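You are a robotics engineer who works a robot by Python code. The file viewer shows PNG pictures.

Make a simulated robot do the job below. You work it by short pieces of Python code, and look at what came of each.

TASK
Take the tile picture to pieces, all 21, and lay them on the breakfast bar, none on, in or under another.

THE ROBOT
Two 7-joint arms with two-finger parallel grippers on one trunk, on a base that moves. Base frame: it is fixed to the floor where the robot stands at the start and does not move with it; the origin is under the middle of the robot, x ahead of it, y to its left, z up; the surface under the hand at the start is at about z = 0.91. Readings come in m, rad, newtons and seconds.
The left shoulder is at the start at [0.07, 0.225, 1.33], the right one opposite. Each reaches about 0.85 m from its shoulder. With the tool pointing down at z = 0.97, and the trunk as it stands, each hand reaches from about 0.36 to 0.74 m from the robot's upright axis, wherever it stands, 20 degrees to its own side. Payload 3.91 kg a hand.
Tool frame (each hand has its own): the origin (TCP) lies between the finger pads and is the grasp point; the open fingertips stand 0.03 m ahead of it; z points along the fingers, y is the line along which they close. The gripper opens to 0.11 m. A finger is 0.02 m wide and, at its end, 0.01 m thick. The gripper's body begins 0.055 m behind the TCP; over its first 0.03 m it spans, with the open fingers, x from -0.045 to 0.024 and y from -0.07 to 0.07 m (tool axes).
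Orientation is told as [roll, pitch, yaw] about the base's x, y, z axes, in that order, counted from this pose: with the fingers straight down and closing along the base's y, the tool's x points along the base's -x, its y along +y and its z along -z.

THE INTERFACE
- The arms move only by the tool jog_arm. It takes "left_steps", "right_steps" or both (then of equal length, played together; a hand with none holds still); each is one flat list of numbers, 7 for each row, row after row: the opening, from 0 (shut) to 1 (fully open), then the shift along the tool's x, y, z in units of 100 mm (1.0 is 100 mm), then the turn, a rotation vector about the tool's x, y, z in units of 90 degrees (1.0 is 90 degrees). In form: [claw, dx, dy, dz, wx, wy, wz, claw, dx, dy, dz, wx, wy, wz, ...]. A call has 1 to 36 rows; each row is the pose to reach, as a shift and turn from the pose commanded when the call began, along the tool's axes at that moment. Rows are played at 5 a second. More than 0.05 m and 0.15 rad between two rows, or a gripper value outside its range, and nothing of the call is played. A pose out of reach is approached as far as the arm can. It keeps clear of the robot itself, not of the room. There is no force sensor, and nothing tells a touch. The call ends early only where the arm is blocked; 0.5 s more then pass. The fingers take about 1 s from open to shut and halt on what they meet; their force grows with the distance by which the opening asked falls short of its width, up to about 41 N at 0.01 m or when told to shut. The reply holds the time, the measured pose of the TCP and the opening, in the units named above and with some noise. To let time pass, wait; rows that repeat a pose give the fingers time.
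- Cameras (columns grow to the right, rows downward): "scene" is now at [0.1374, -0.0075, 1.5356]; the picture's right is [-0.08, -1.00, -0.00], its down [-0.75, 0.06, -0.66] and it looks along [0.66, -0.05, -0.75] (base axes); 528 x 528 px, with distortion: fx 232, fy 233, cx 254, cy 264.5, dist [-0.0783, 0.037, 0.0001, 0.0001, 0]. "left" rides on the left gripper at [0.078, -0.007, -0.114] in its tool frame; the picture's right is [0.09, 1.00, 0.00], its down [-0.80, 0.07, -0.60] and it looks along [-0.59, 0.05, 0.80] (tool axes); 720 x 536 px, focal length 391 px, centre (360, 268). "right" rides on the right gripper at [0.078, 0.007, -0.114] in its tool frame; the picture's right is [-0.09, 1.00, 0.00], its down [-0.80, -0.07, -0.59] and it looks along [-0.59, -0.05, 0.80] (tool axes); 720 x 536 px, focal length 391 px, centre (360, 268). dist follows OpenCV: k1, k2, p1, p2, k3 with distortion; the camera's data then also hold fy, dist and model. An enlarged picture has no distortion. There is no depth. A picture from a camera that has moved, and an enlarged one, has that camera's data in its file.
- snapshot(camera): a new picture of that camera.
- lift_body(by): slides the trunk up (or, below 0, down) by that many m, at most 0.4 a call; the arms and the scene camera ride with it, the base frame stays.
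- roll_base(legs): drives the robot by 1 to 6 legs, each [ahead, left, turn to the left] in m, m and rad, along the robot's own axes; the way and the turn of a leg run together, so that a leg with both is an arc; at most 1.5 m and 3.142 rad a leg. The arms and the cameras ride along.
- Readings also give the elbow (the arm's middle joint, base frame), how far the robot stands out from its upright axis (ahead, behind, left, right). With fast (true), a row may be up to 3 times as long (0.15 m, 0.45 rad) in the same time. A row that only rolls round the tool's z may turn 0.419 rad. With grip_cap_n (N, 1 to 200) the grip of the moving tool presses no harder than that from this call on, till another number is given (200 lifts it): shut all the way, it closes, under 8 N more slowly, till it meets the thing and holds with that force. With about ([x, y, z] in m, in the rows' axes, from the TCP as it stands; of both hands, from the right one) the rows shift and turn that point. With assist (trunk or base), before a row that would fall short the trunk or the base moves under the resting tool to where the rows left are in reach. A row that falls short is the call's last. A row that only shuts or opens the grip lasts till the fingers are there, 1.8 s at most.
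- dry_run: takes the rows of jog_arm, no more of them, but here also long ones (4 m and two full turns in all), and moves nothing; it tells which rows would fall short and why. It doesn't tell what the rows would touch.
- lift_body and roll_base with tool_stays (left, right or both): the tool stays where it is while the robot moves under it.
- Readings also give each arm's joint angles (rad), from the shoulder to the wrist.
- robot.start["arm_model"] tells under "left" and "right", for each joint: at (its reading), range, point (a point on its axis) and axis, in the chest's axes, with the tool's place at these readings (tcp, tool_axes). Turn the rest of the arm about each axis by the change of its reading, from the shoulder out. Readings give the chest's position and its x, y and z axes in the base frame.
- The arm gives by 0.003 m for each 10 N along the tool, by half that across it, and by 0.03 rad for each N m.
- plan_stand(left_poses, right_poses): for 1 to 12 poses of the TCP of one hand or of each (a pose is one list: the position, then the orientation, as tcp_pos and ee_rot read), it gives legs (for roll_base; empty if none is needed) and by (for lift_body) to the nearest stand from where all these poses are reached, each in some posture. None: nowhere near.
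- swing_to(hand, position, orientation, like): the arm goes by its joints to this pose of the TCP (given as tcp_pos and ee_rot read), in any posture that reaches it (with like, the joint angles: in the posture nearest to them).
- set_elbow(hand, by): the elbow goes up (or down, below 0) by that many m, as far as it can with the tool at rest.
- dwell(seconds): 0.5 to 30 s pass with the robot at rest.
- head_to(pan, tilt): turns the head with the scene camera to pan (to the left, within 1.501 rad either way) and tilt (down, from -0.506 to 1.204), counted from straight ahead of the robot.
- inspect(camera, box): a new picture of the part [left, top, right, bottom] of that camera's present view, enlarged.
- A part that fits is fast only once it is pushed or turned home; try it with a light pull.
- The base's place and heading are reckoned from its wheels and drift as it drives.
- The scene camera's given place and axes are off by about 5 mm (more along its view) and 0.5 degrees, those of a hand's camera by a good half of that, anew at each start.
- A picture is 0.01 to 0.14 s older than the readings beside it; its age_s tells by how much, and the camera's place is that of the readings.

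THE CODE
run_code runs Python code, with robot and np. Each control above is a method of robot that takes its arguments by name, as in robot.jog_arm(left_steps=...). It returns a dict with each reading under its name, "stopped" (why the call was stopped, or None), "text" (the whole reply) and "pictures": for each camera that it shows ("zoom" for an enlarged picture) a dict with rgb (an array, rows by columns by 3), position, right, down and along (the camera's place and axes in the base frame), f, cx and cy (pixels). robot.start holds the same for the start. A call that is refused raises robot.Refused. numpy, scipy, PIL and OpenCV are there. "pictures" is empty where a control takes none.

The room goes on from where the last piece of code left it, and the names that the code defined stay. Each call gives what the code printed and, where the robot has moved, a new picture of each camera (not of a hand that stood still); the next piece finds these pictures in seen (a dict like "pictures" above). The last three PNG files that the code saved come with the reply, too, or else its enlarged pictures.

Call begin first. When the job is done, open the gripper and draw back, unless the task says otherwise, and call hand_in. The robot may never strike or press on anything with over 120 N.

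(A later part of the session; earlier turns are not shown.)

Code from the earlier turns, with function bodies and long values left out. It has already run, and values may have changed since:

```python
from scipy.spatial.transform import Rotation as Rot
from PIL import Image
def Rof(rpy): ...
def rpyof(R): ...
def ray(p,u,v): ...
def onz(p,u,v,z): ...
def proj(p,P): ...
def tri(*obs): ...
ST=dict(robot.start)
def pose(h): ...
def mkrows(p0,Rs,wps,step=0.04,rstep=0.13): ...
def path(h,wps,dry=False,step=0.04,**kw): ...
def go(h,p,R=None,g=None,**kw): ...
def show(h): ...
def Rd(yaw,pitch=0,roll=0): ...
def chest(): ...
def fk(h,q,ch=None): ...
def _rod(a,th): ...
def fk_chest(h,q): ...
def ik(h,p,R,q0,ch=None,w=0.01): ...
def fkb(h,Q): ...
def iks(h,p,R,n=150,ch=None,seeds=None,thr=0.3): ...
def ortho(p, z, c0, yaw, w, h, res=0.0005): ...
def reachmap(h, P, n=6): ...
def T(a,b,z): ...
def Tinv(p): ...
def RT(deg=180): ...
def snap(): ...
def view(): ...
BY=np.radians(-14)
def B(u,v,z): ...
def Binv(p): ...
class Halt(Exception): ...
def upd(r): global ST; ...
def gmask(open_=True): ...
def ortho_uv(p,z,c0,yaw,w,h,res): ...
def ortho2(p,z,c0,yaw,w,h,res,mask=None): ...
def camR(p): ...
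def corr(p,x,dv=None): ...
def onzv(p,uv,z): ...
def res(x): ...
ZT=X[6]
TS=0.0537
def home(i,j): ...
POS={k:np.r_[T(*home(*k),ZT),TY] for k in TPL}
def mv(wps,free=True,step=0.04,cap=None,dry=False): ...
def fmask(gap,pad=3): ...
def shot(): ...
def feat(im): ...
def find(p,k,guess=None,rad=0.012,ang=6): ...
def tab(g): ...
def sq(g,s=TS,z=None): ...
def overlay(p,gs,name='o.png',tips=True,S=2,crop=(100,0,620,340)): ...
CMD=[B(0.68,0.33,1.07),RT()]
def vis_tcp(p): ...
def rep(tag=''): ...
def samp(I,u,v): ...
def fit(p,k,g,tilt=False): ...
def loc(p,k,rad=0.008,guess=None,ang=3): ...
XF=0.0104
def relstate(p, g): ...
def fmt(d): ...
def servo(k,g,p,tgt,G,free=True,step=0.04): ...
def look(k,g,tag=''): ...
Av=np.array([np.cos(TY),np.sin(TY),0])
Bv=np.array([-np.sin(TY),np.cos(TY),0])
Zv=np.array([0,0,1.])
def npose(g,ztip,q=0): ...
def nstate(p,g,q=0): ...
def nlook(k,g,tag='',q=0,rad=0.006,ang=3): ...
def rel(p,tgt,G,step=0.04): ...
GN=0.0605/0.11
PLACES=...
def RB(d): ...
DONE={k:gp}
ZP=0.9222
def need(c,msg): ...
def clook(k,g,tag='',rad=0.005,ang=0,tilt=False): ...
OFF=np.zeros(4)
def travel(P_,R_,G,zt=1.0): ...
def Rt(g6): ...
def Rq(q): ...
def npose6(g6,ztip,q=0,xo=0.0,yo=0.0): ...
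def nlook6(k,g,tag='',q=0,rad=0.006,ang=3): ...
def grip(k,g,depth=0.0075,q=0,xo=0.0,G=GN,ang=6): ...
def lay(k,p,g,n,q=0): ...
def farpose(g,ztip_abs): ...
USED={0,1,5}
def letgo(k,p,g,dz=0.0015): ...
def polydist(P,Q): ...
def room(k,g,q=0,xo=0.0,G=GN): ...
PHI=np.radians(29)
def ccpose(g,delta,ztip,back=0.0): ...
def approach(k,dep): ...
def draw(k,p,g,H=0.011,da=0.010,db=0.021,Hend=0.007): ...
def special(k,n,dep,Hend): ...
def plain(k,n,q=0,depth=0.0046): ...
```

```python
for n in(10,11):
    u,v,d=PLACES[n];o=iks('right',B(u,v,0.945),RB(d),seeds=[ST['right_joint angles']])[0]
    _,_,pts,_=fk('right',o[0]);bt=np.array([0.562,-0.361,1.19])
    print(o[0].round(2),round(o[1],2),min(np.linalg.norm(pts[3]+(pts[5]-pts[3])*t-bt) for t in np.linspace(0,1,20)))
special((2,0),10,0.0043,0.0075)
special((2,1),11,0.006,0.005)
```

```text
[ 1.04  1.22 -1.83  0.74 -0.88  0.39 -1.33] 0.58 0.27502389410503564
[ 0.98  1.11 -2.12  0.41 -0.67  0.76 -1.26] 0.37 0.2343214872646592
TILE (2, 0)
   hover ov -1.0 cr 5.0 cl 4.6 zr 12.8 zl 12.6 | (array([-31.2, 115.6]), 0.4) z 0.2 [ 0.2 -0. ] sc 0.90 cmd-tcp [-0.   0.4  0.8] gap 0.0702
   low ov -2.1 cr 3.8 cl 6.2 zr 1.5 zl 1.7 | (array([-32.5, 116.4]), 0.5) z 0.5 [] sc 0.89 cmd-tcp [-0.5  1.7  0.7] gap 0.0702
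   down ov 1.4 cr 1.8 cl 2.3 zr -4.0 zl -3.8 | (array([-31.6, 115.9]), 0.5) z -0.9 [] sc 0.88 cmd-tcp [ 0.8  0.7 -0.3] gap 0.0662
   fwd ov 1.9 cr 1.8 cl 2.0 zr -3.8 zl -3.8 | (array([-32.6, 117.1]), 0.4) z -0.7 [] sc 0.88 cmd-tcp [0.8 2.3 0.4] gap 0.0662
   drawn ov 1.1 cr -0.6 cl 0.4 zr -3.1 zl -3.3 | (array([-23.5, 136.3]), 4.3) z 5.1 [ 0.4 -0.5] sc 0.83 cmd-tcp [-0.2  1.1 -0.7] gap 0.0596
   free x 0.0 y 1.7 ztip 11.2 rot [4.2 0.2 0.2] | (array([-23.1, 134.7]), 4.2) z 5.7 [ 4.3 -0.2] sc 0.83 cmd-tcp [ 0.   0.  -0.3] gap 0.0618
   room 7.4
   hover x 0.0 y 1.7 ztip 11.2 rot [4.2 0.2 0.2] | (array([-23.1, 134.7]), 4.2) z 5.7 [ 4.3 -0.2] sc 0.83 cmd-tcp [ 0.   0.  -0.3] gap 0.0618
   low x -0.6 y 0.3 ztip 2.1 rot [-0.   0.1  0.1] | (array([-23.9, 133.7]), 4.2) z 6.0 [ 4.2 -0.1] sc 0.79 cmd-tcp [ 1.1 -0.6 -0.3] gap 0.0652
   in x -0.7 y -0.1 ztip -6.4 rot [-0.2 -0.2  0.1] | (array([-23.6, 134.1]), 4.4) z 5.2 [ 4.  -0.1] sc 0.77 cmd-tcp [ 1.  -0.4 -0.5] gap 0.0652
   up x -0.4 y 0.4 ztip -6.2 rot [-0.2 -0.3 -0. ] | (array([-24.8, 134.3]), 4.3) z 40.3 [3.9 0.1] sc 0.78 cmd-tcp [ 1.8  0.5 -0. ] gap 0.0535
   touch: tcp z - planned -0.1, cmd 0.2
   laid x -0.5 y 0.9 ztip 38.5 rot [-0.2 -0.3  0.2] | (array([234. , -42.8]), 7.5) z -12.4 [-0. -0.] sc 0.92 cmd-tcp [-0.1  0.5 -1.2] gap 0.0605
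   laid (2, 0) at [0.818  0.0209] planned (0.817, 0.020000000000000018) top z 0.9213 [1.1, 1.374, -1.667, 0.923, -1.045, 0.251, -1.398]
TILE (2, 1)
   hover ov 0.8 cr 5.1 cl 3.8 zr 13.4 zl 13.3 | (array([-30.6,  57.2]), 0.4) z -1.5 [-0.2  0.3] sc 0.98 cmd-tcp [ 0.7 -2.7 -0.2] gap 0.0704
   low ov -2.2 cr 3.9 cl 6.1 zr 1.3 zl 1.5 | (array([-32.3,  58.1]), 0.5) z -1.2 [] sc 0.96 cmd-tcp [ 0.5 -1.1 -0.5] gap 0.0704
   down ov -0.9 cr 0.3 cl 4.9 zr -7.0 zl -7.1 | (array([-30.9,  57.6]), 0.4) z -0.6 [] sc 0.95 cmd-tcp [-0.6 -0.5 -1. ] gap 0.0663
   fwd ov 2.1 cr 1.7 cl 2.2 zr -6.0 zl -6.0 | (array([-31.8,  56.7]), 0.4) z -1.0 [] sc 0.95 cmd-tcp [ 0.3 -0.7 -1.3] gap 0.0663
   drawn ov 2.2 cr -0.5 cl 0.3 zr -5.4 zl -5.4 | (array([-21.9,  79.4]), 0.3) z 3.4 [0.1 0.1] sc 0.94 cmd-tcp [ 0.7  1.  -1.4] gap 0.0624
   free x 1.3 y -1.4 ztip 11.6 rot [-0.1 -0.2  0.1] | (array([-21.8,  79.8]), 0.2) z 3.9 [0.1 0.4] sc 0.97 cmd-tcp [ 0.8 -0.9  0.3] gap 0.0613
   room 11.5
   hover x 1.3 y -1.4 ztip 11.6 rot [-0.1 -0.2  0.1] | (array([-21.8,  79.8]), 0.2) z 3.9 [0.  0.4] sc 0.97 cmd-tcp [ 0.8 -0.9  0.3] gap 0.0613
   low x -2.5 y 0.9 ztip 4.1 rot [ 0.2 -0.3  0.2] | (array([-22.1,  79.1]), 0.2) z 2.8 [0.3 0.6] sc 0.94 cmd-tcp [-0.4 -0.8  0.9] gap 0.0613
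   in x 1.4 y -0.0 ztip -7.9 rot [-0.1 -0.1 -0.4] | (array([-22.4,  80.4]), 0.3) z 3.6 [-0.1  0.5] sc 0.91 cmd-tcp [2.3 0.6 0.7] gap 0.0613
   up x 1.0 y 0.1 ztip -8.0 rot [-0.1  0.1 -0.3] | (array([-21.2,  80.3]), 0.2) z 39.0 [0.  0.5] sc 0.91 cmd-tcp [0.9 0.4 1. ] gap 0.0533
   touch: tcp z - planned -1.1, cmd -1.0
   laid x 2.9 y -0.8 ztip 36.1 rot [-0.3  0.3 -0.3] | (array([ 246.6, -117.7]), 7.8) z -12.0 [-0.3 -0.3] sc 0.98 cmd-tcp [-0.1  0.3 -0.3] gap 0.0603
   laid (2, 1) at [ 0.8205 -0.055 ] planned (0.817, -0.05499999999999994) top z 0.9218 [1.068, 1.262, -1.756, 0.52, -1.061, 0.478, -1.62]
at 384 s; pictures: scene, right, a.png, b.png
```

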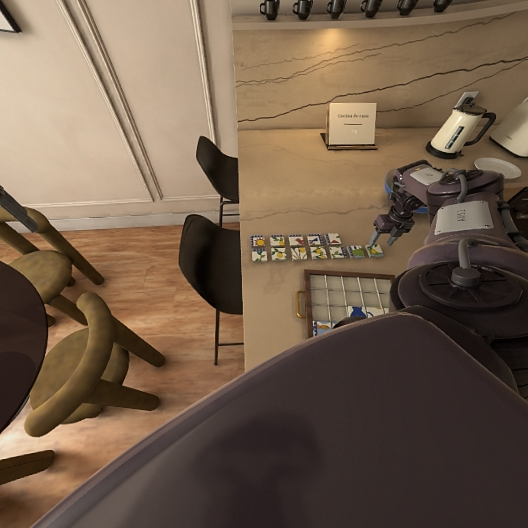

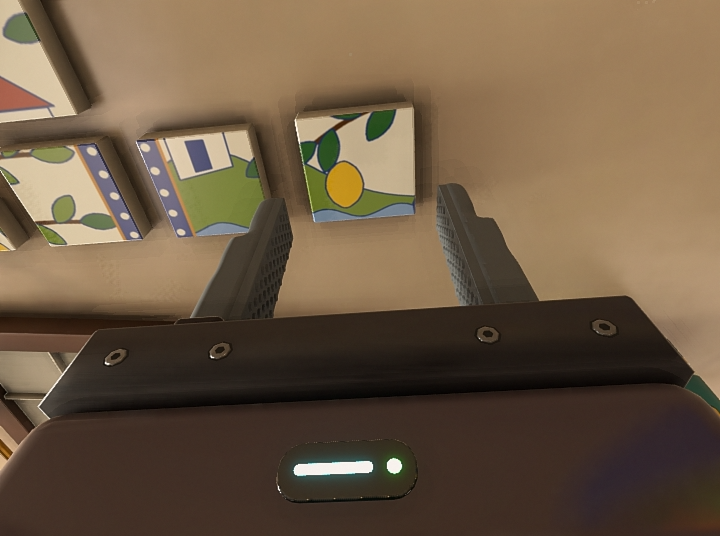

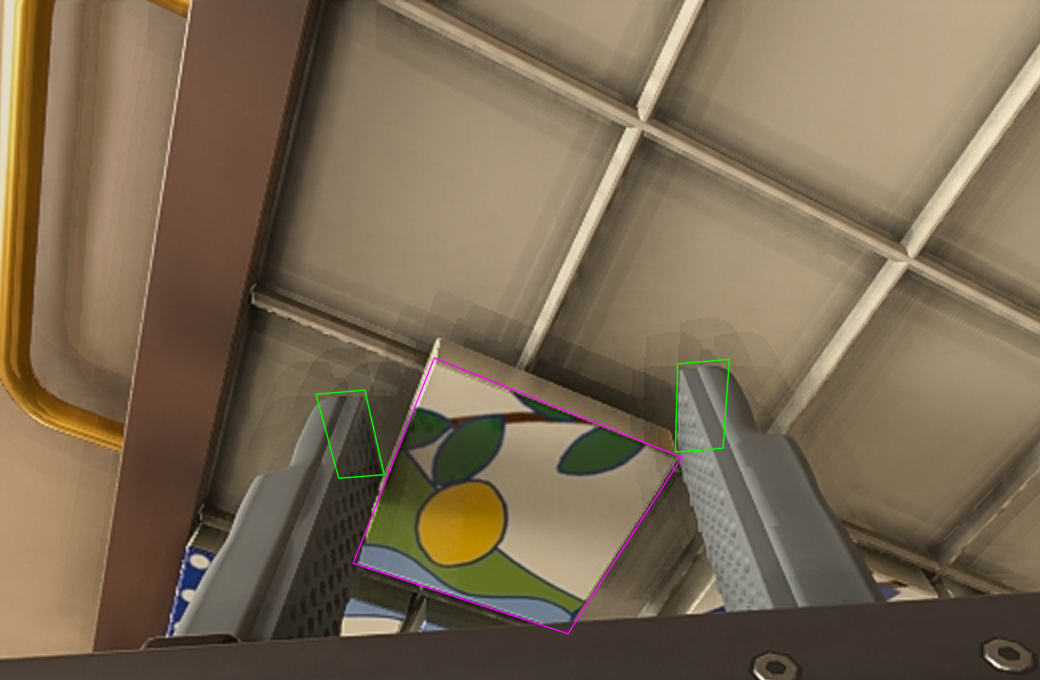

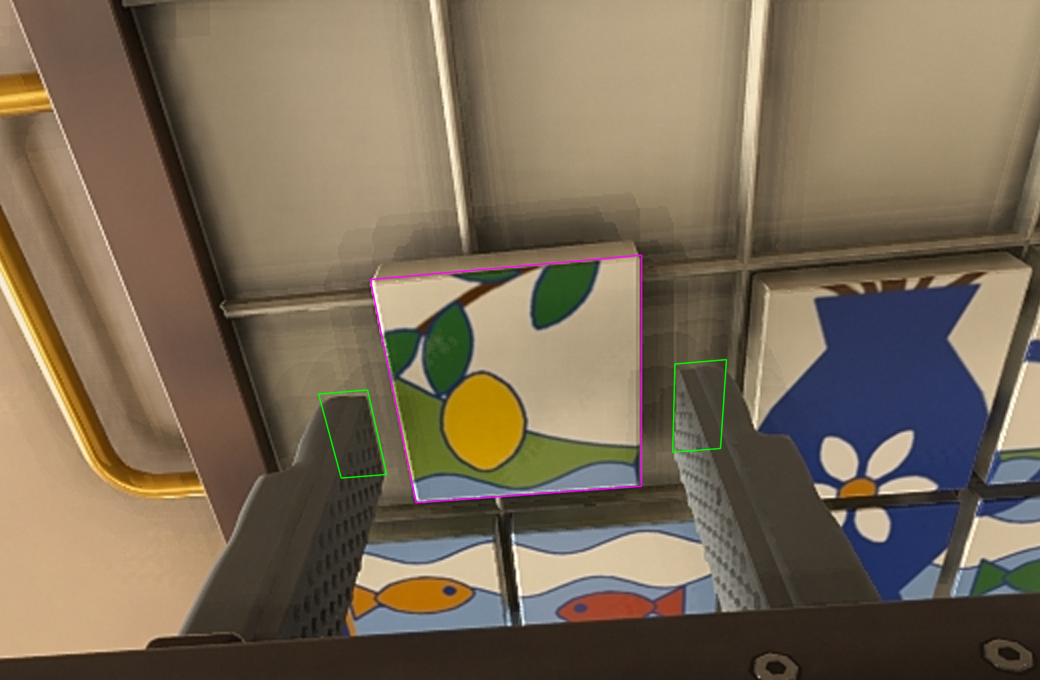

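```python
for n in(12,18,19):
    u,v,d=PLACES[n]
    print(n,mv([(T(0,0,1.0),RT(),GN),(B(u,v,1.0),RB(d),GN),(B(u,v,0.945),RB(d),GN)],dry=True))
special((2,2),12,0.006,0.005)
```

```text
12 every row is in reach
18 every row is in reach
19 every row is in reach
TILE (2, 2)
   hover ov 0.4 cr 2.2 cl 6.6 zr 12.4 zl 12.3 | (array([-32.6,  -2.1]), 0.5) z 0.7 [-0.2 -0.1] sc 0.98 cmd-tcp [ 2.6 -0.4  1.1] gap 0.0701
   low ov -1.3 cr 3.7 cl 5.6 zr 1.6 zl 1.8 | (array([-31.6,   0.5]), 0.3) z -0.2 [] sc 0.97 cmd-tcp [ 0.3  1.3 -0.1] gap 0.0701
   down ov -0.3 cr 1.0 cl 4.2 zr -5.7 zl -5.8 | (array([-31.8,  -0.5]), 0.3) z -0.2 [] sc 0.96 cmd-tcp [1.3 1.6 0.2] gap 0.0664
   fwd ov 1.3 cr 1.7 cl 2.6 zr -6.5 zl -6.3 | (array([-31.1,  -0.8]), 0.3) z 0.0 [] sc 0.96 cmd-tcp [-0.2  1.1  0. ] gap 0.0664
   fwd ov 2.1 cr 1.9 cl 1.7 zr -5.4 zl -5.4 | (array([-31.4,  -0.5]), 0.3) z -0.4 [] sc 0.96 cmd-tcp [0.1 1.6 0.2] gap 0.0664
   drawn ov 1.8 cr -0.3 cl -0.0 zr -4.7 zl -5.1 | (array([-21.9,  20.7]), -0.4) z 4.1 [-0.2  0.1] sc 0.96 cmd-tcp [1.  2.1 0.2] gap 0.0624
   free x 1.5 y 0.7 ztip 12.4 rot [-0.1  0.2 -0.8] | (array([-20.9,  19.6]), 0.3) z 3.6 [-0.  -0.1] sc 0.97 cmd-tcp [ 0.3 -0.7 -0.1] gap 0.0613
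   room 8.8
   hover x 1.5 y 0.7 ztip 12.4 rot [-0.1  0.2 -0.8] | (array([-20.9,  19.6]), 0.3) z 3.6 [-0.  -0.1] sc 0.97 cmd-tcp [ 0.3 -0.7 -0.1] gap 0.0613
   low x -1.3 y 0.5 ztip 2.6 rot [-0.5 -0.   0.4] | (array([-21.2,  20. ]), 0.2) z 2.8 [-0.4 -0.2] sc 0.93 cmd-tcp [ 0.3  0.1 -0.8] gap 0.0613
   in x -0.4 y 0.6 ztip -6.8 rot [-0.1 -0.1 -0.1] | (array([-21.3,  20.4]), 0.1) z 3.5 [-0.5 -0.1] sc 0.90 cmd-tcp [0.9 1.1 0.1] gap 0.0613
   up x -1.1 y 0.0 ztip -6.2 rot [ 0.1 -0.3 -0.2] | (array([-20.7,  18.4]), 0.2) z 38.6 [-0.4  0.2] sc 0.89 cmd-tcp [-0.4 -1.6  0.2] gap 0.0533
   touch: tcp z - planned 0.2, cmd -1.3
   laid x -2.4 y -0.0 ztip 37.9 rot [-0.5 -0.7 -0.3] | (array([106.6, 323.4]), -81.8) z -12.4 [-0.2  0.3] sc 0.80 cmd-tcp [-0.2 -1.5 -0.3] gap 0.0601
   laid (2, 2) at [0.7404 0.4008] planned (0.74, 0.4) top z 0.9213 [1.187, 0.955, -1.55, 1.506, -1.26, -0.208, 1.065]
CHECK FAILED: laid wrong
Traceback (most recent call last):
  File "code60", line 5, in <module>
    special((2,2),12,0.006,0.005)
    ~~~~~~~^^^^^^^^^^^^^^^^^^^^^^
  File "code56", line 46, in special
    p,g=grip(k,g,depth=0.007);p,gp=lay(k,p,g,n);USED.add(n)
                                   ~~~^^^^^^^^^
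  File "code48", line 47, in lay
    need(p['score']>0.8 and abs(gp[2]-ZP)<0.003,'laid wrong')
    ~~~~^^^^^^^^^^^^^^^^^^^^^^^^^^^^^^^^^^^^^^^^^^^^^^^^^^^^^
  File "code46", line 4, in need
    if not c: print('CHECK FAILED:',msg);raise Halt()
                                         ^^^^^^^^^^^^
Halt
at 408 s; pictures: scene, right, a.png, b.png
```

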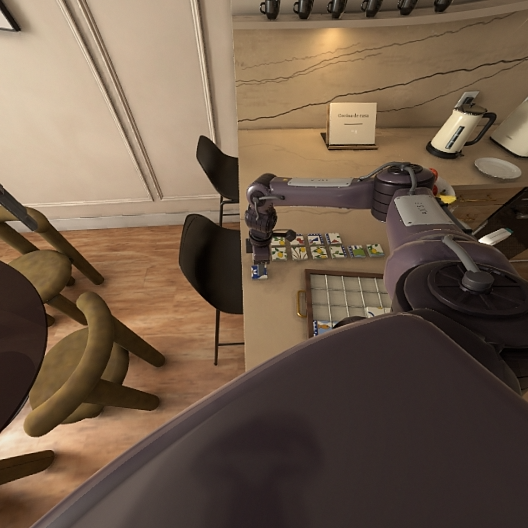

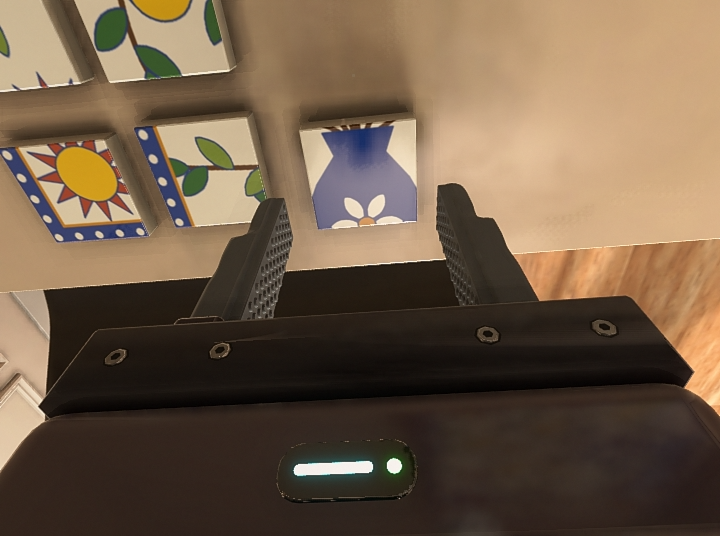

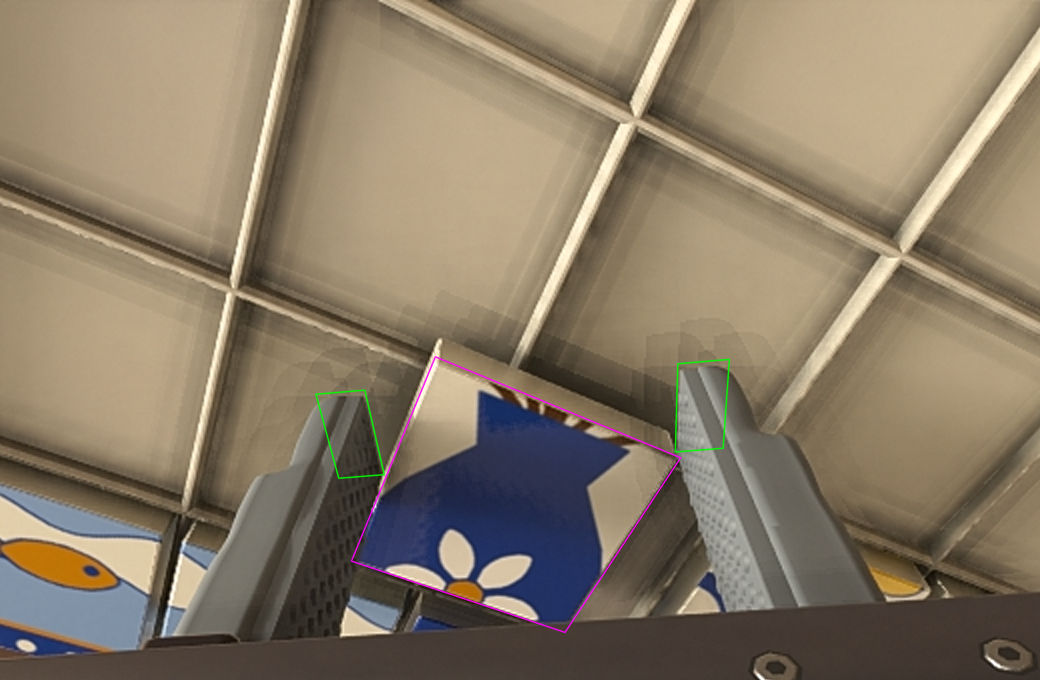

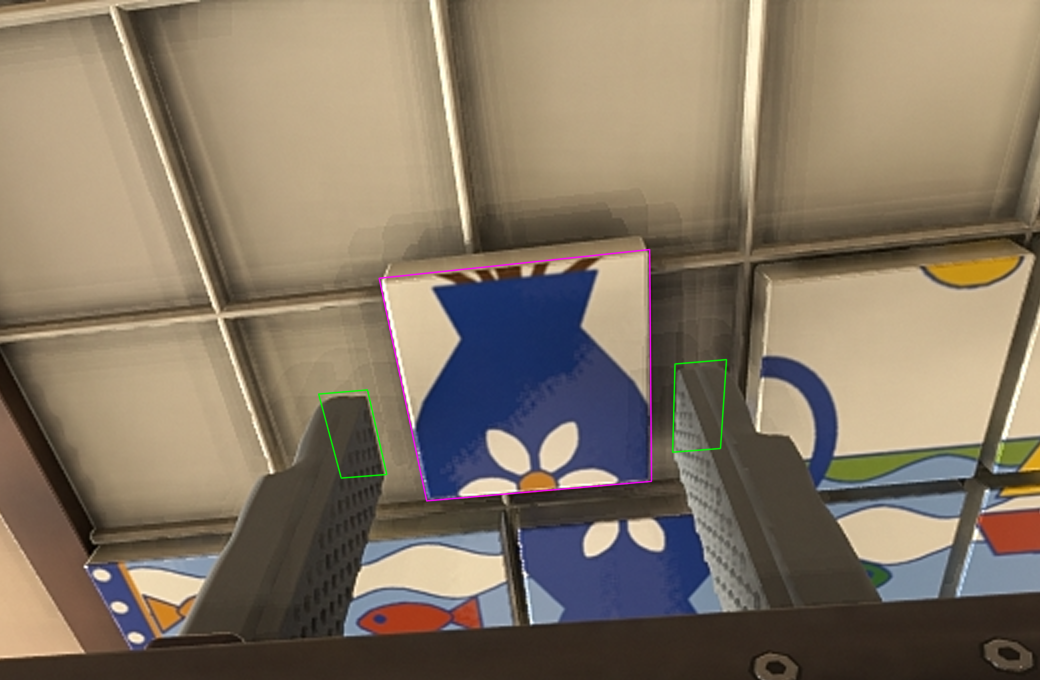

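```python
USED.add(12)
def lay(k,p,g,n,q=0):
    u,v,d=PLACES[n];need(n not in USED,'place taken')
    Rrel=p['R'].T@Rt(g);c=p['c']
    yaw=BY+np.radians(d)-np.pi-q*np.pi/2
    R_=Rot.from_euler('z',yaw).as_matrix()@Rrel.T
    P_=B(u,v,ZP)-R_@c
    mv([(np.r_[CMD[0][:2],max(1.0,CMD[0][2])],CMD[1],0.0,0.03),(np.r_[P_[:2],1.0],R_,0.0,0.03),(P_+0.008*Zv,R_,0.0,0.012)],free=False)
    need(ST['right_finger_gap']>0.051,'lost the tile')
    p1=shot();e=(p1['tcp']+np.array(ST['right_tcp_pos']))/2-CMD[0];e[2]=np.clip(e[2],-0.002,0.002)
    mv([(P_-e-0.0022*Zv,R_,0.0,0.0035)],free=False)
    zz=(shot()['tcp'][2]+ST['right_tcp_pos'][2])/2
    if zz-P_[2]>0.0012:
        mv([(CMD[0]-0.0015*Zv,R_,0.0)],free=False);zz=ST['right_tcp_pos'][2]
    print('   touch: tcp z - planned %.1f, cmd %.1f'%((zz-P_[2])*1000,(CMD[0][2]-P_[2])*1000))
    need(zz-P_[2]<0.0035,'not down on the bar')
    mv([(CMD[0],CMD[1],GN)],free=False)
    mv([(CMD[0]+0.012*Zv,CMD[1],GN,0.006),(CMD[0]+0.045*Zv,CMD[1],GN,0.02)])
    p,gp=nlook6(k,np.r_[B(u,v,ZP),yaw],'laid',q);DONE[k]=gp
    print('   laid',k,'at',Binv(gp[:2]),'planned',(u,v),'top z %.4f'%gp[2],ST['right_joint angles'])
    need(p['score']>0.55 and abs(gp[2]-ZP)<0.003,'laid wrong')
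    return p,gp
special((2,3),13,0.006,0.005)
plain((2,4),14)
```

```text
TILE (2, 3)
   hover ov -0.8 cr 1.0 cl 8.4 zr 13.7 zl 14.0 | (array([-31.7, -58.6]), 0.5) z -1.0 [-0.   0.3] sc 0.99 cmd-tcp [1.1 1.1 0.6] gap 0.0702
   low ov -0.2 cr 5.2 cl 3.9 zr 0.5 zl 0.1 | (array([-30.1, -58.6]), 0.6) z -1.6 [] sc 0.94 cmd-tcp [ 0.3 -0.9 -1.6] gap 0.0702
   down ov -0.5 cr 1.9 cl 3.2 zr -5.8 zl -5.8 | (array([-31.2, -59.3]), 0.5) z -0.5 [] sc 0.93 cmd-tcp [ 1.7 -0.9 -0.4] gap 0.0664
   fwd ov 1.4 cr 2.6 cl 1.5 zr -5.7 zl -5.7 | (array([-31.5, -58.9]), 0.6) z -1.5 [] sc 0.93 cmd-tcp [ 1.  -1.1 -1.1] gap 0.0664
   drawn ov 0.5 cr -0.3 cl -0.1 zr -4.3 zl -4.2 | (array([-21.4, -37.4]), -0.6) z 2.4 [2.8 0.5] sc 0.93 cmd-tcp [ 1.  -0.5 -0.7] gap 0.0619
   free x 0.2 y -0.8 ztip 11.8 rot [ 0.7 -1.2 -0.7] | (array([-22.3, -36.1]), -0.1) z 1.8 [0.8 1.2] sc 0.96 cmd-tcp [ 1.2 -0.  -0.6] gap 0.0607
   room 12.3
   hover x 0.1 y -0.9 ztip 12.0 rot [ 0.7 -1.3 -0.7] | (array([-22.4, -36.1]), -0.1) z 1.7 [0.8 1.3] sc 0.96 cmd-tcp [ 1.2 -0.  -0.6] gap 0.0607
   low x -2.2 y 0.4 ztip 4.8 rot [ 0.7 -1.4  0.7] | (array([-23.9, -36.5]), -0.4) z 0.4 [1.3 2.7] sc 0.88 cmd-tcp [1.4 0.1 0.4] gap 0.0607
   in x -0.0 y -1.0 ztip -6.8 rot [ 0.   0.3 -0.3] | (array([-22.5, -36.4]), -0.4) z 0.5 [1.2 2.4] sc 0.84 cmd-tcp [ 0.9 -0.7  0.7] gap 0.0607
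   up x -0.6 y -0.5 ztip -6.1 rot [ 0.  -0.2  0.1] | (array([-22.7, -37.1]), -0.7) z 32.5 [1.3 2.8] sc 0.83 cmd-tcp [ 0.3 -0.9 -1.2] gap 0.0532
   touch: tcp z - planned -2.6, cmd -2.8
   laid x -0.3 y -0.5 ztip 38.7 rot [ 1.4 -1.   0.1] | (array([114.6, 253.9]), -82.1) z -13.9 [1.7 0.9] sc 0.91 cmd-tcp [-2.  -2.   0.5] gap 0.0601
   laid (2, 3) at [0.7391 0.3309] planned (0.74, 0.333) top z 0.9199 [1.201, 1.138, -1.632, 1.597, -1.169, -0.171, 0.976]
TILE (2, 4)
   hover x -0.2 y 0.0 ztip 14.5 rot [-0.4 -0.5 -0.8] | (array([ -30.7, -116.2]), 0.8) z -2.0 [-0.2  0.3] sc 0.96 cmd-tcp [ 0.5 -0.3 -1.4] gap 0.0601
   low x -2.2 y 0.0 ztip 3.3 rot [ 0.3 -0.1  0.2] | (array([ -31.1, -117.3]), 0.9) z 0.1 [-0.1  0.7] sc 0.92 cmd-tcp [-0.5 -1.3  1.4] gap 0.0601
   in x 0.8 y 0.0 ztip -4.6 rot [ 0.4 -0.3  0.2] | (array([ -31.6, -116.5]), 0.9) z -0.3 [0.  0.8] sc 0.90 cmd-tcp [ 1.8 -0.4  1.1] gap 0.0601
   up x 0.3 y -0.4 ztip -4.4 rot [ 0.5 -0.3  0.2] | (array([ -30.8, -116.1]), 0.8) z 35.1 [0.1 1. ] sc 0.88 cmd-tcp [ 0.4 -0.2  1.2] gap 0.0529
   touch: tcp z - planned -0.3, cmd -1.5
   laid x 0.4 y -1.1 ztip 39.0 rot [0.1 0.1 0.2] | (array([ 32.4, 315.2]), -82.1) z -12.2 [-0.5 -0.1] sc 0.88 cmd-tcp [ 1.6 -2.3 -0.5] gap 0.0602
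   laid (2, 4) at [0.6658 0.4026] planned (0.665, 0.4) top z 0.9216 [1.246, 1.023, -1.693, 1.791, -1.215, -0.243, 1.278]
at 448 s; pictures: scene, right, a.png, b.png
```

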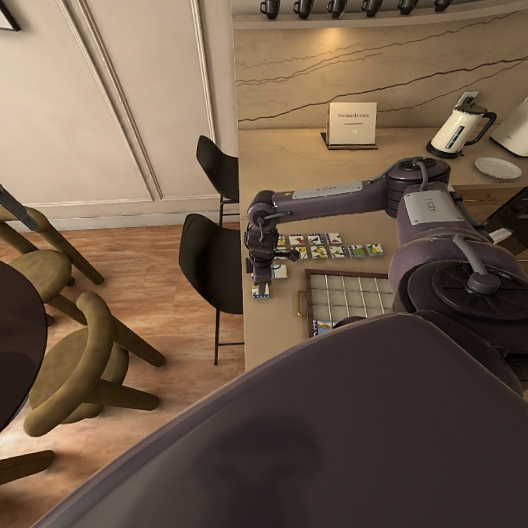

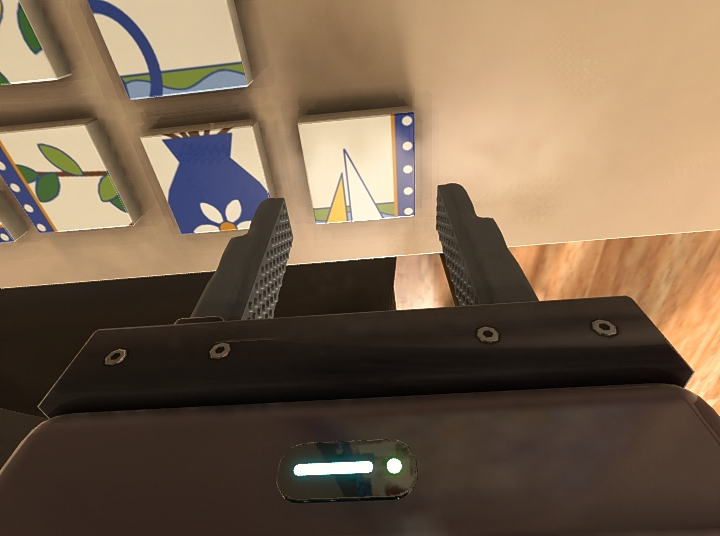

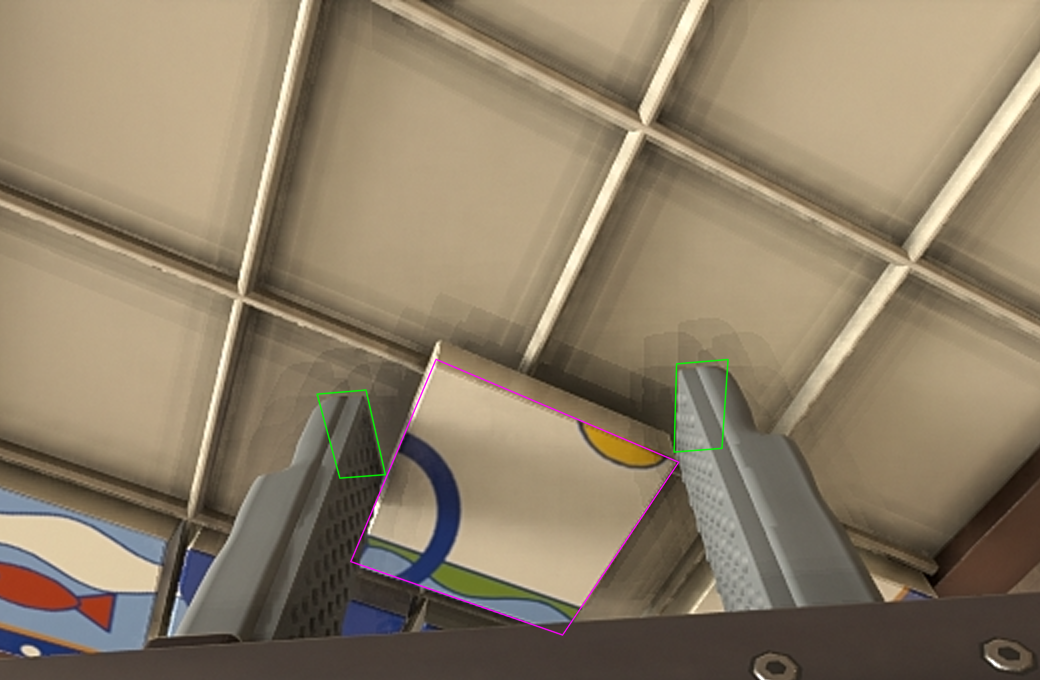

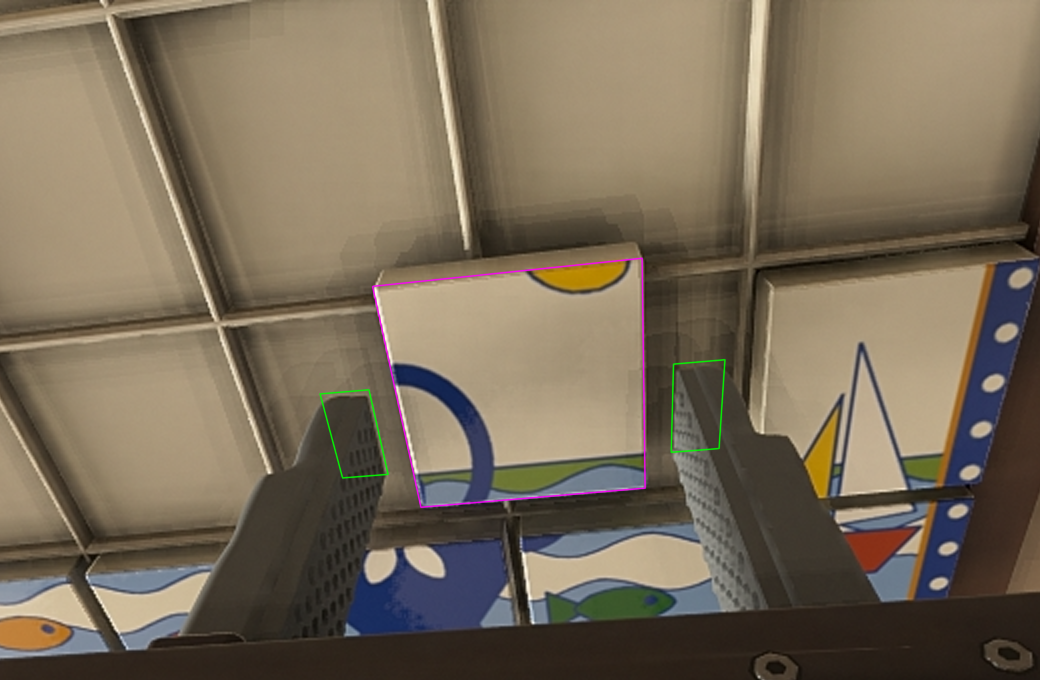

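```python
for kk in((3,0),(3,4)):
    P_,R_=npose(POS[kk]+OFF,0.014,-1)
    print(kk,mv([(np.r_[P_[:2],1.0],R_,GN,0.035),(P_-0.018*Zv,R_,GN),(np.r_[P_[:2],1.0],R_,GN),(B(0.515,0.333,1.0),RB(90),GN)],dry=True))
plain((3,0),15,q=-1)
plain((3,1),16,q=-1)
```

```text
(3, 0) every row is in reach
(3, 4) every row is in reach
TILE (3, 0)
   hover x -3.9 y -1.8 ztip 14.9 rot [-0.1 -0.6 -0.2] | (array([-90.3, 116.5]), 0.3) z -1.1 [0.7 0.1] sc 0.80 cmd-tcp [-0.6 -4.  -0.4] gap 0.0602
   low x 0.8 y 1.5 ztip 2.9 rot [-0.6 -0.3 -0.2] | (array([-90. , 116.1]), 0.4) z -1.7 [0.9 0.3] sc 0.76 cmd-tcp [ 0.6 -2.5 -0.5] gap 0.0602
   in x -0.4 y 0.3 ztip -3.1 rot [0.4 0.2 0.2] | (array([-89.8, 115.7]), 0.4) z -0.9 [0.8 0.3] sc 0.78 cmd-tcp [ 0.8 -1.7  1.7] gap 0.0602
   in x -2.1 y 0.2 ztip -4.5 rot [ 0.1 -0.1 -0.2] | (array([-89.8, 116.3]), 0.3) z -2.2 [0.6 0.2] sc 0.77 cmd-tcp [ 0.3 -1.5  0.6] gap 0.0602
   up x -2.9 y -0.3 ztip -3.9 rot [-0.  -0.6 -0.1] | (array([-90. , 116.8]), 0.4) z 33.0 [1.2 0.2] sc 0.76 cmd-tcp [ 0.1 -2.1  0.6] gap 0.0535
   touch: tcp z - planned -0.1, cmd -2.7
   laid x -3.1 y -3.0 ztip 40.3 rot [-0.4 -1.7 -0. ] | (array([ 39.8, 245.2]), 7.5) z -12.5 [1.  0.3] sc 0.81 cmd-tcp [-0.8 -2.4  0.7] gap 0.0603
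   laid (3, 0) at [0.6638 0.3322] planned (0.665, 0.333) top z 0.9213 [1.183, 1.255, -1.639, 1.916, -1.201, -0.265, 1.171]
TILE (3, 1)
   hover x 0.3 y 0.3 ztip 13.7 rot [-0.9 -0.8 -0.3] | (array([-90.1,  58.1]), 0.5) z 0.3 [0.7 0.8] sc 0.84 cmd-tcp [ 1.8 -2.2  0.3] gap 0.0603
   low x -0.9 y 2.0 ztip 2.7 rot [-0.3  0.1 -0.3] | (array([-89.1,  58.3]), 0.6) z -0.8 [0.7 1. ] sc 0.83 cmd-tcp [ 1.8  0.7 -0.6] gap 0.0603
   low x -1.5 y -0.5 ztip 2.3 rot [-0.1  0.1  0.3] | (array([-89.9,  57.4]), 0.4) z -0.5 [0.7 0.9] sc 0.82 cmd-tcp [ 0.3 -0.7 -0.6] gap 0.0603
   in x -2.1 y -0.2 ztip -4.2 rot [0.5 0.1 0.2] | (array([-91.7,  57.6]), 0.5) z -0.4 [0.7 0.9] sc 0.82 cmd-tcp [-0.7 -2.5 -0.1] gap 0.0603
   up x -2.4 y -0.4 ztip -5.0 rot [ 0.4  0.2 -0.1] | (array([-89.5,  58. ]), 0.6) z 35.4 [0.6 0.8] sc 0.81 cmd-tcp [-0.6 -0.8 -0. ] gap 0.0532
   touch: tcp z - planned 0.3, cmd -1.9
   laid x -1.9 y 0.5 ztip 38.2 rot [-0.4  0.2 -0.1] | (array([-44.7, 303.4]), 7.8) z -10.4 [0.1 0.6] sc 0.89 cmd-tcp [-0.6 -1.1  0.8] gap 0.0604
   laid (3, 1) at [0.5878 0.4011] planned (0.59, 0.4) top z 0.9234 [1.15, 1.072, -1.651, 2.046, -1.241, -0.38, 1.47]
at 475 s; pictures: scene, right
```

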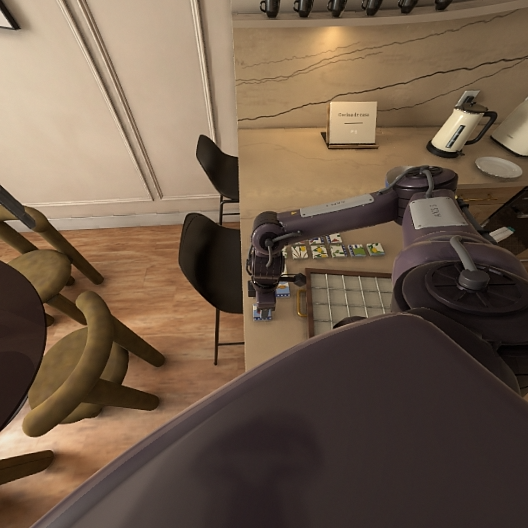

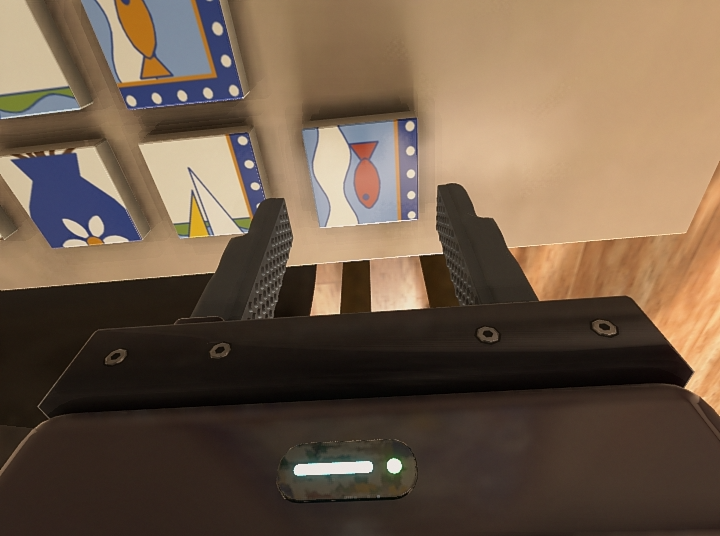

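```python
plain((3,2),17,q=-1)
plain((3,3),18,q=-1)
plain((3,4),19,q=-1)
```

```text
TILE (3, 2)
   hover x -3.3 y -0.3 ztip 16.0 rot [ 0.   0.1 -0.3] | (array([-89.3,  -0.1]), 0.4) z -1.9 [-0.1  0.2] sc 0.66 cmd-tcp [-1.7 -1.7 -0.2] gap 0.0604
CHECK FAILED: tile not found
Traceback (most recent call last):
  File "code63", line 2, in <module>
    plain((3,2),17,q=-1)
    ~~~~~^^^^^^^^^^^^^^^
  File "code58", line 6, in plain
    p,g=grip(k,g,depth=depth,q=q,ang=3);p,gp=lay(k,p,g,n,q);USED.add(n)
        ~~~~^^^^^^^^^^^^^^^^^^^^^^^^^^^
  File "code48", line 13, in grip
    p,g=nlook6(k,g,'hover',q,rad=0.01,ang=ang);need(p['score']>0.75,'tile not found')
                                               ~~~~^^^^^^^^^^^^^^^^^^^^^^^^^^^^^^^^^^
  File "code46", line 4, in need
    if not c: print('CHECK FAILED:',msg);raise Halt()
                                         ^^^^^^^^^^^^
Halt
at 478 s; pictures: scene, right
```

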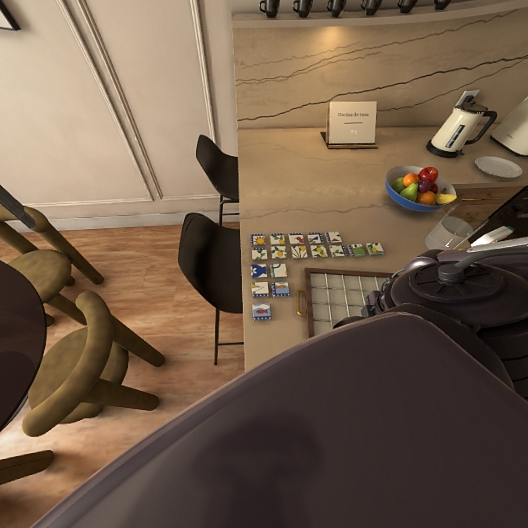

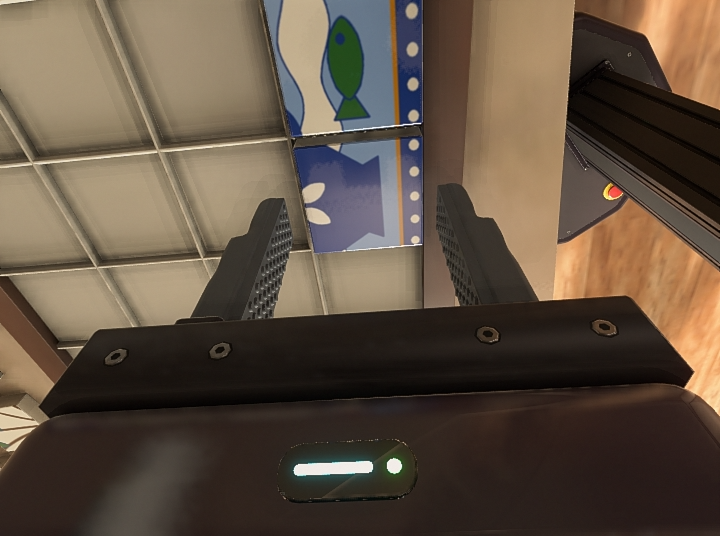

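```python
def grip(k,g,depth=0.0075,q=0,xo=0.0,G=GN,ang=6):
    g0=g.copy()
    p,g=nlook6(k,g,'hover',q,rad=0.01,ang=ang);need(p['score']>0.5 and np.linalg.norm(g[:3]-g0[:3])<0.006,'tile not found')
    for _ in range(3):
        rel(p,npose6(g,0.0025,q,xo),G,0.02);p,g=nlook6(k,g,'low',q)
        if abs(p['c'][1])<0.0017 and abs(p['c'][0]+xo)<0.004: break
    need(abs(p['c'][1])<0.0025 and np.linalg.norm(g[:3]-g0[:3])<0.006,'not centred')
    for _ in range(3):
        rel(p,npose6(g,-depth,q,xo),G,0.005);p,g=nlook6(k,g,'in',q)
        if p['ztip']<-depth+0.0012: break
        need(p['ztip']<-depth+0.004,'blocked')
    mv([(CMD[0],CMD[1],0.0)],free=False,cap=20)
    need(0.051<ST['right_finger_gap']<0.0552,'grip gap %s'%ST['right_finger_gap'])
    mv([(CMD[0]+0.010*Zv,CMD[1],0.0,0.004),(CMD[0]+0.035*Zv,CMD[1],0.0,0.015)])
    g=g.copy();g[2]+=0.035
    p,g=nlook6(k,g,'up',q);need(p['score']>0.45 and p['ztip']<-0.002 and np.abs(p['er']).max()<8,'not held well')
    return p,g
plain((3,2),17,q=-1)
plain((3,3),18,q=-1)
plain((3,4),19,q=-1)
```

```text
TILE (3, 2)
   hover x -2.9 y 0.4 ztip 15.4 rot [-0.1  0.2 -0.3] | (array([-89.5,  -0.1]), 0.4) z -1.7 [-0.2  0.3] sc 0.65 cmd-tcp [-1.4 -1.4 -0.5] gap 0.0604
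   low x -0.8 y 0.2 ztip 3.1 rot [-0.2 -0.   0.1] | (array([-88.8,   0.8]), 0.3) z -1.9 [-0.5  0.4] sc 0.60 cmd-tcp [-0.2 -0.6 -0.1] gap 0.0604
   in x 0.1 y 0.5 ztip -4.2 rot [-0.2  0.2 -0.3] | (array([-89.9,   0.1]), 0.5) z -1.4 [-0.6  0.7] sc 0.60 cmd-tcp [-0.  -1.1  0.7] gap 0.0604
   up x -0.3 y -0.4 ztip -4.4 rot [-0.2  0.3 -0.3] | (array([-90.3,  -0.3]), 0.4) z 33.5 [-0.6  0.4] sc 0.55 cmd-tcp [-1.  -2.6  0.3] gap 0.0533
   touch: tcp z - planned -0.6, cmd -0.2
   laid x -0.8 y -2.0 ztip 42.9 rot [ 0.2 -2.1 -0. ] | (array([-34.2, 237.8]), 7.4) z -15.0 [ 2.4 -0.5] sc 0.64 cmd-tcp [ 0.  -1.2 -0.8] gap 0.0606
   laid (3, 2) at [0.5895 0.3347] planned (0.59, 0.333) top z 0.9188 [1.091, 1.309, -1.651, 2.14, -1.15, -0.394, 1.306]
CHECK FAILED: laid wrong
Traceback (most recent call last):
  File "code64", line 19, in <module>
    plain((3,2),17,q=-1)
    ~~~~~^^^^^^^^^^^^^^^
  File "code58", line 6, in plain
    p,g=grip(k,g,depth=depth,q=q,ang=3);p,gp=lay(k,p,g,n,q);USED.add(n)
                                             ~~~^^^^^^^^^^^
  File "code61", line 22, in lay
    need(p['score']>0.55 and abs(gp[2]-ZP)<0.003,'laid wrong')
    ~~~~^^^^^^^^^^^^^^^^^^^^^^^^^^^^^^^^^^^^^^^^^^^^^^^^^^^^^^
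  File "code46", line 4, in need
    if not c: print('CHECK FAILED:',msg);raise Halt()
                                         ^^^^^^^^^^^^
Halt
at 489 s; pictures: scene, right
```

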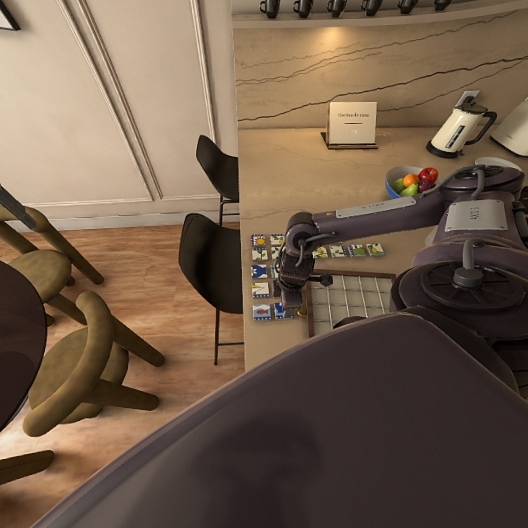

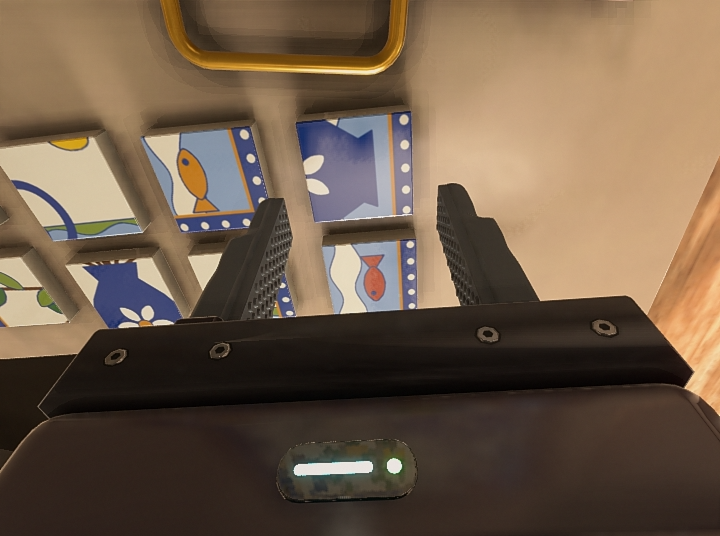

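```python
USED.add(17)
plain((3,3),18,q=-1)
plain((3,4),19,q=-1)
```

```text
TILE (3, 3)
   hover x -1.6 y -0.5 ztip 14.7 rot [-0.6 -0.8 -0.2] | (array([-88.9, -57.4]), 0.5) z -1.1 [0.8 0.7] sc 0.86 cmd-tcp [-0.3 -1.9 -0.2] gap 0.0606
   low x -1.4 y 1.0 ztip 1.7 rot [-0.5 -0.5 -0.2] | (array([-89. , -57.1]), 0.5) z 0.1 [1.  0.7] sc 0.84 cmd-tcp [-0.4 -1.3  0.1] gap 0.0606
   in x 0.5 y 0.7 ztip -3.7 rot [ 0.1 -0.1  0.3] | (array([-90.3, -57.3]), 0.5) z -0.4 [0.9 0.7] sc 0.82 cmd-tcp [ 1.  -1.8  0.5] gap 0.0606
   up x 0.4 y -0.5 ztip -4.5 rot [ 0.  -0.5  0.2] | (array([-88.6, -56.4]), 0.6) z 34.5 [1.5 0.8] sc 0.79 cmd-tcp [ 1.2 -1.3 -0.7] gap 0.0533
   touch: tcp z - planned 0.1, cmd -0.9
   laid x -2.2 y -2.0 ztip 38.6 rot [-0.3 -1.5  0.3] | (array([-117.7,  292.9]), 7.7) z -12.5 [1.1 0.2] sc 0.87 cmd-tcp [-1.5 -1.7 -1.4] gap 0.0605
   laid (3, 3) at [0.5141 0.4004] planned (0.515, 0.4) top z 0.9213 [1.122, 1.011, -1.719, 2.227, -1.285, -0.511, 1.707]
TILE (3, 4)
   hover x 1.1 y -1.4 ztip 16.2 rot [ 0.1  0.4 -0.4] | (array([ -90. , -117.5]), 0.4) z -0.7 [-0.5 -0.2] sc 0.85 cmd-tcp [-0.8 -4.3  1. ] gap 0.0605
   low x -1.5 y 1.4 ztip 1.0 rot [ 0.3 -0.3  0.1] | (array([ -88.8, -116.5]), 0.4) z -0.5 [-0.3 -0.4] sc 0.81 cmd-tcp [-0.3 -1.5 -0.3] gap 0.0605
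   in x -2.2 y -0.3 ztip -4.4 rot [-0.1  0.3  0.1] | (array([ -90. , -116.4]), 0.4) z -1.4 [-0.3 -0.4] sc 0.81 cmd-tcp [-1.6 -3.1 -1. ] gap 0.0605
   up x -1.2 y -0.5 ztip -4.5 rot [-0.1  0.2  0.1] | (array([ -87.4, -116.8]), 0.4) z 33.3 [-0.2 -0.2] sc 0.80 cmd-tcp [-0.8 -1.1 -1. ] gap 0.0532
   touch: tcp z - planned 0.0, cmd -1.4
   laid x -1.3 y -1.4 ztip 37.8 rot [0.  0.5 0.1] | (array([-107.9,  226.3]), 7.6) z -11.4 [-0.4 -0.4] sc 0.81 cmd-tcp [-1.  -1.9 -0.9] gap 0.0602
   laid (3, 4) at [0.5149 0.3331] planned (0.515, 0.333) top z 0.9224 [1.045, 1.302, -1.73, 2.325, -1.136, -0.552, 1.457]
at 517 s; pictures: scene, right
```

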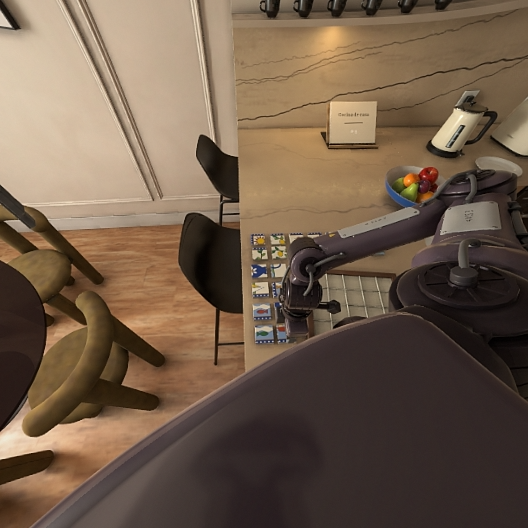

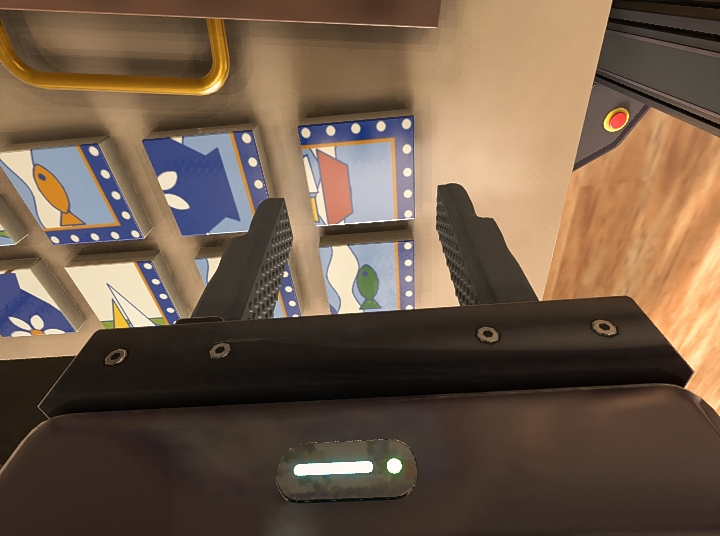

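```python
mv([(np.r_[CMD[0][:2],1.01],CMD[1],GN,0.02),(B(0.66,0.20,1.02),RB(140),1.0),(B(0.66,0.08,1.07),RB(172),1.0)])
pa=shot();Image.fromarray(pa['rgb']).save('a.png')
mv([(B(0.72,0.25,1.04),RB(175),1.0),(B(0.78,0.36,1.10),RB(180),1.0),(B(0.82,0.38,1.20),RB(180),1.0)])
pb=shot();Image.fromarray(pb['rgb']).save('b.png')
print(ST['right_joint angles'],ST['right_elbow'])
print(len(DONE),min(polydist(sq(DONE[a_])[:,:2],sq(DONE[b_])[:,:2]) for a_ in DONE for b_ in DONE if a_<b_))
```

```text
[1.986, 0.899, -2.051, 1.388, -1.47, 0.276, -0.576] [0.6424, 0.0116, 1.4824]
20 0.01126269549923764
at 524 s; pictures: scene, right, a.png, b.png
```

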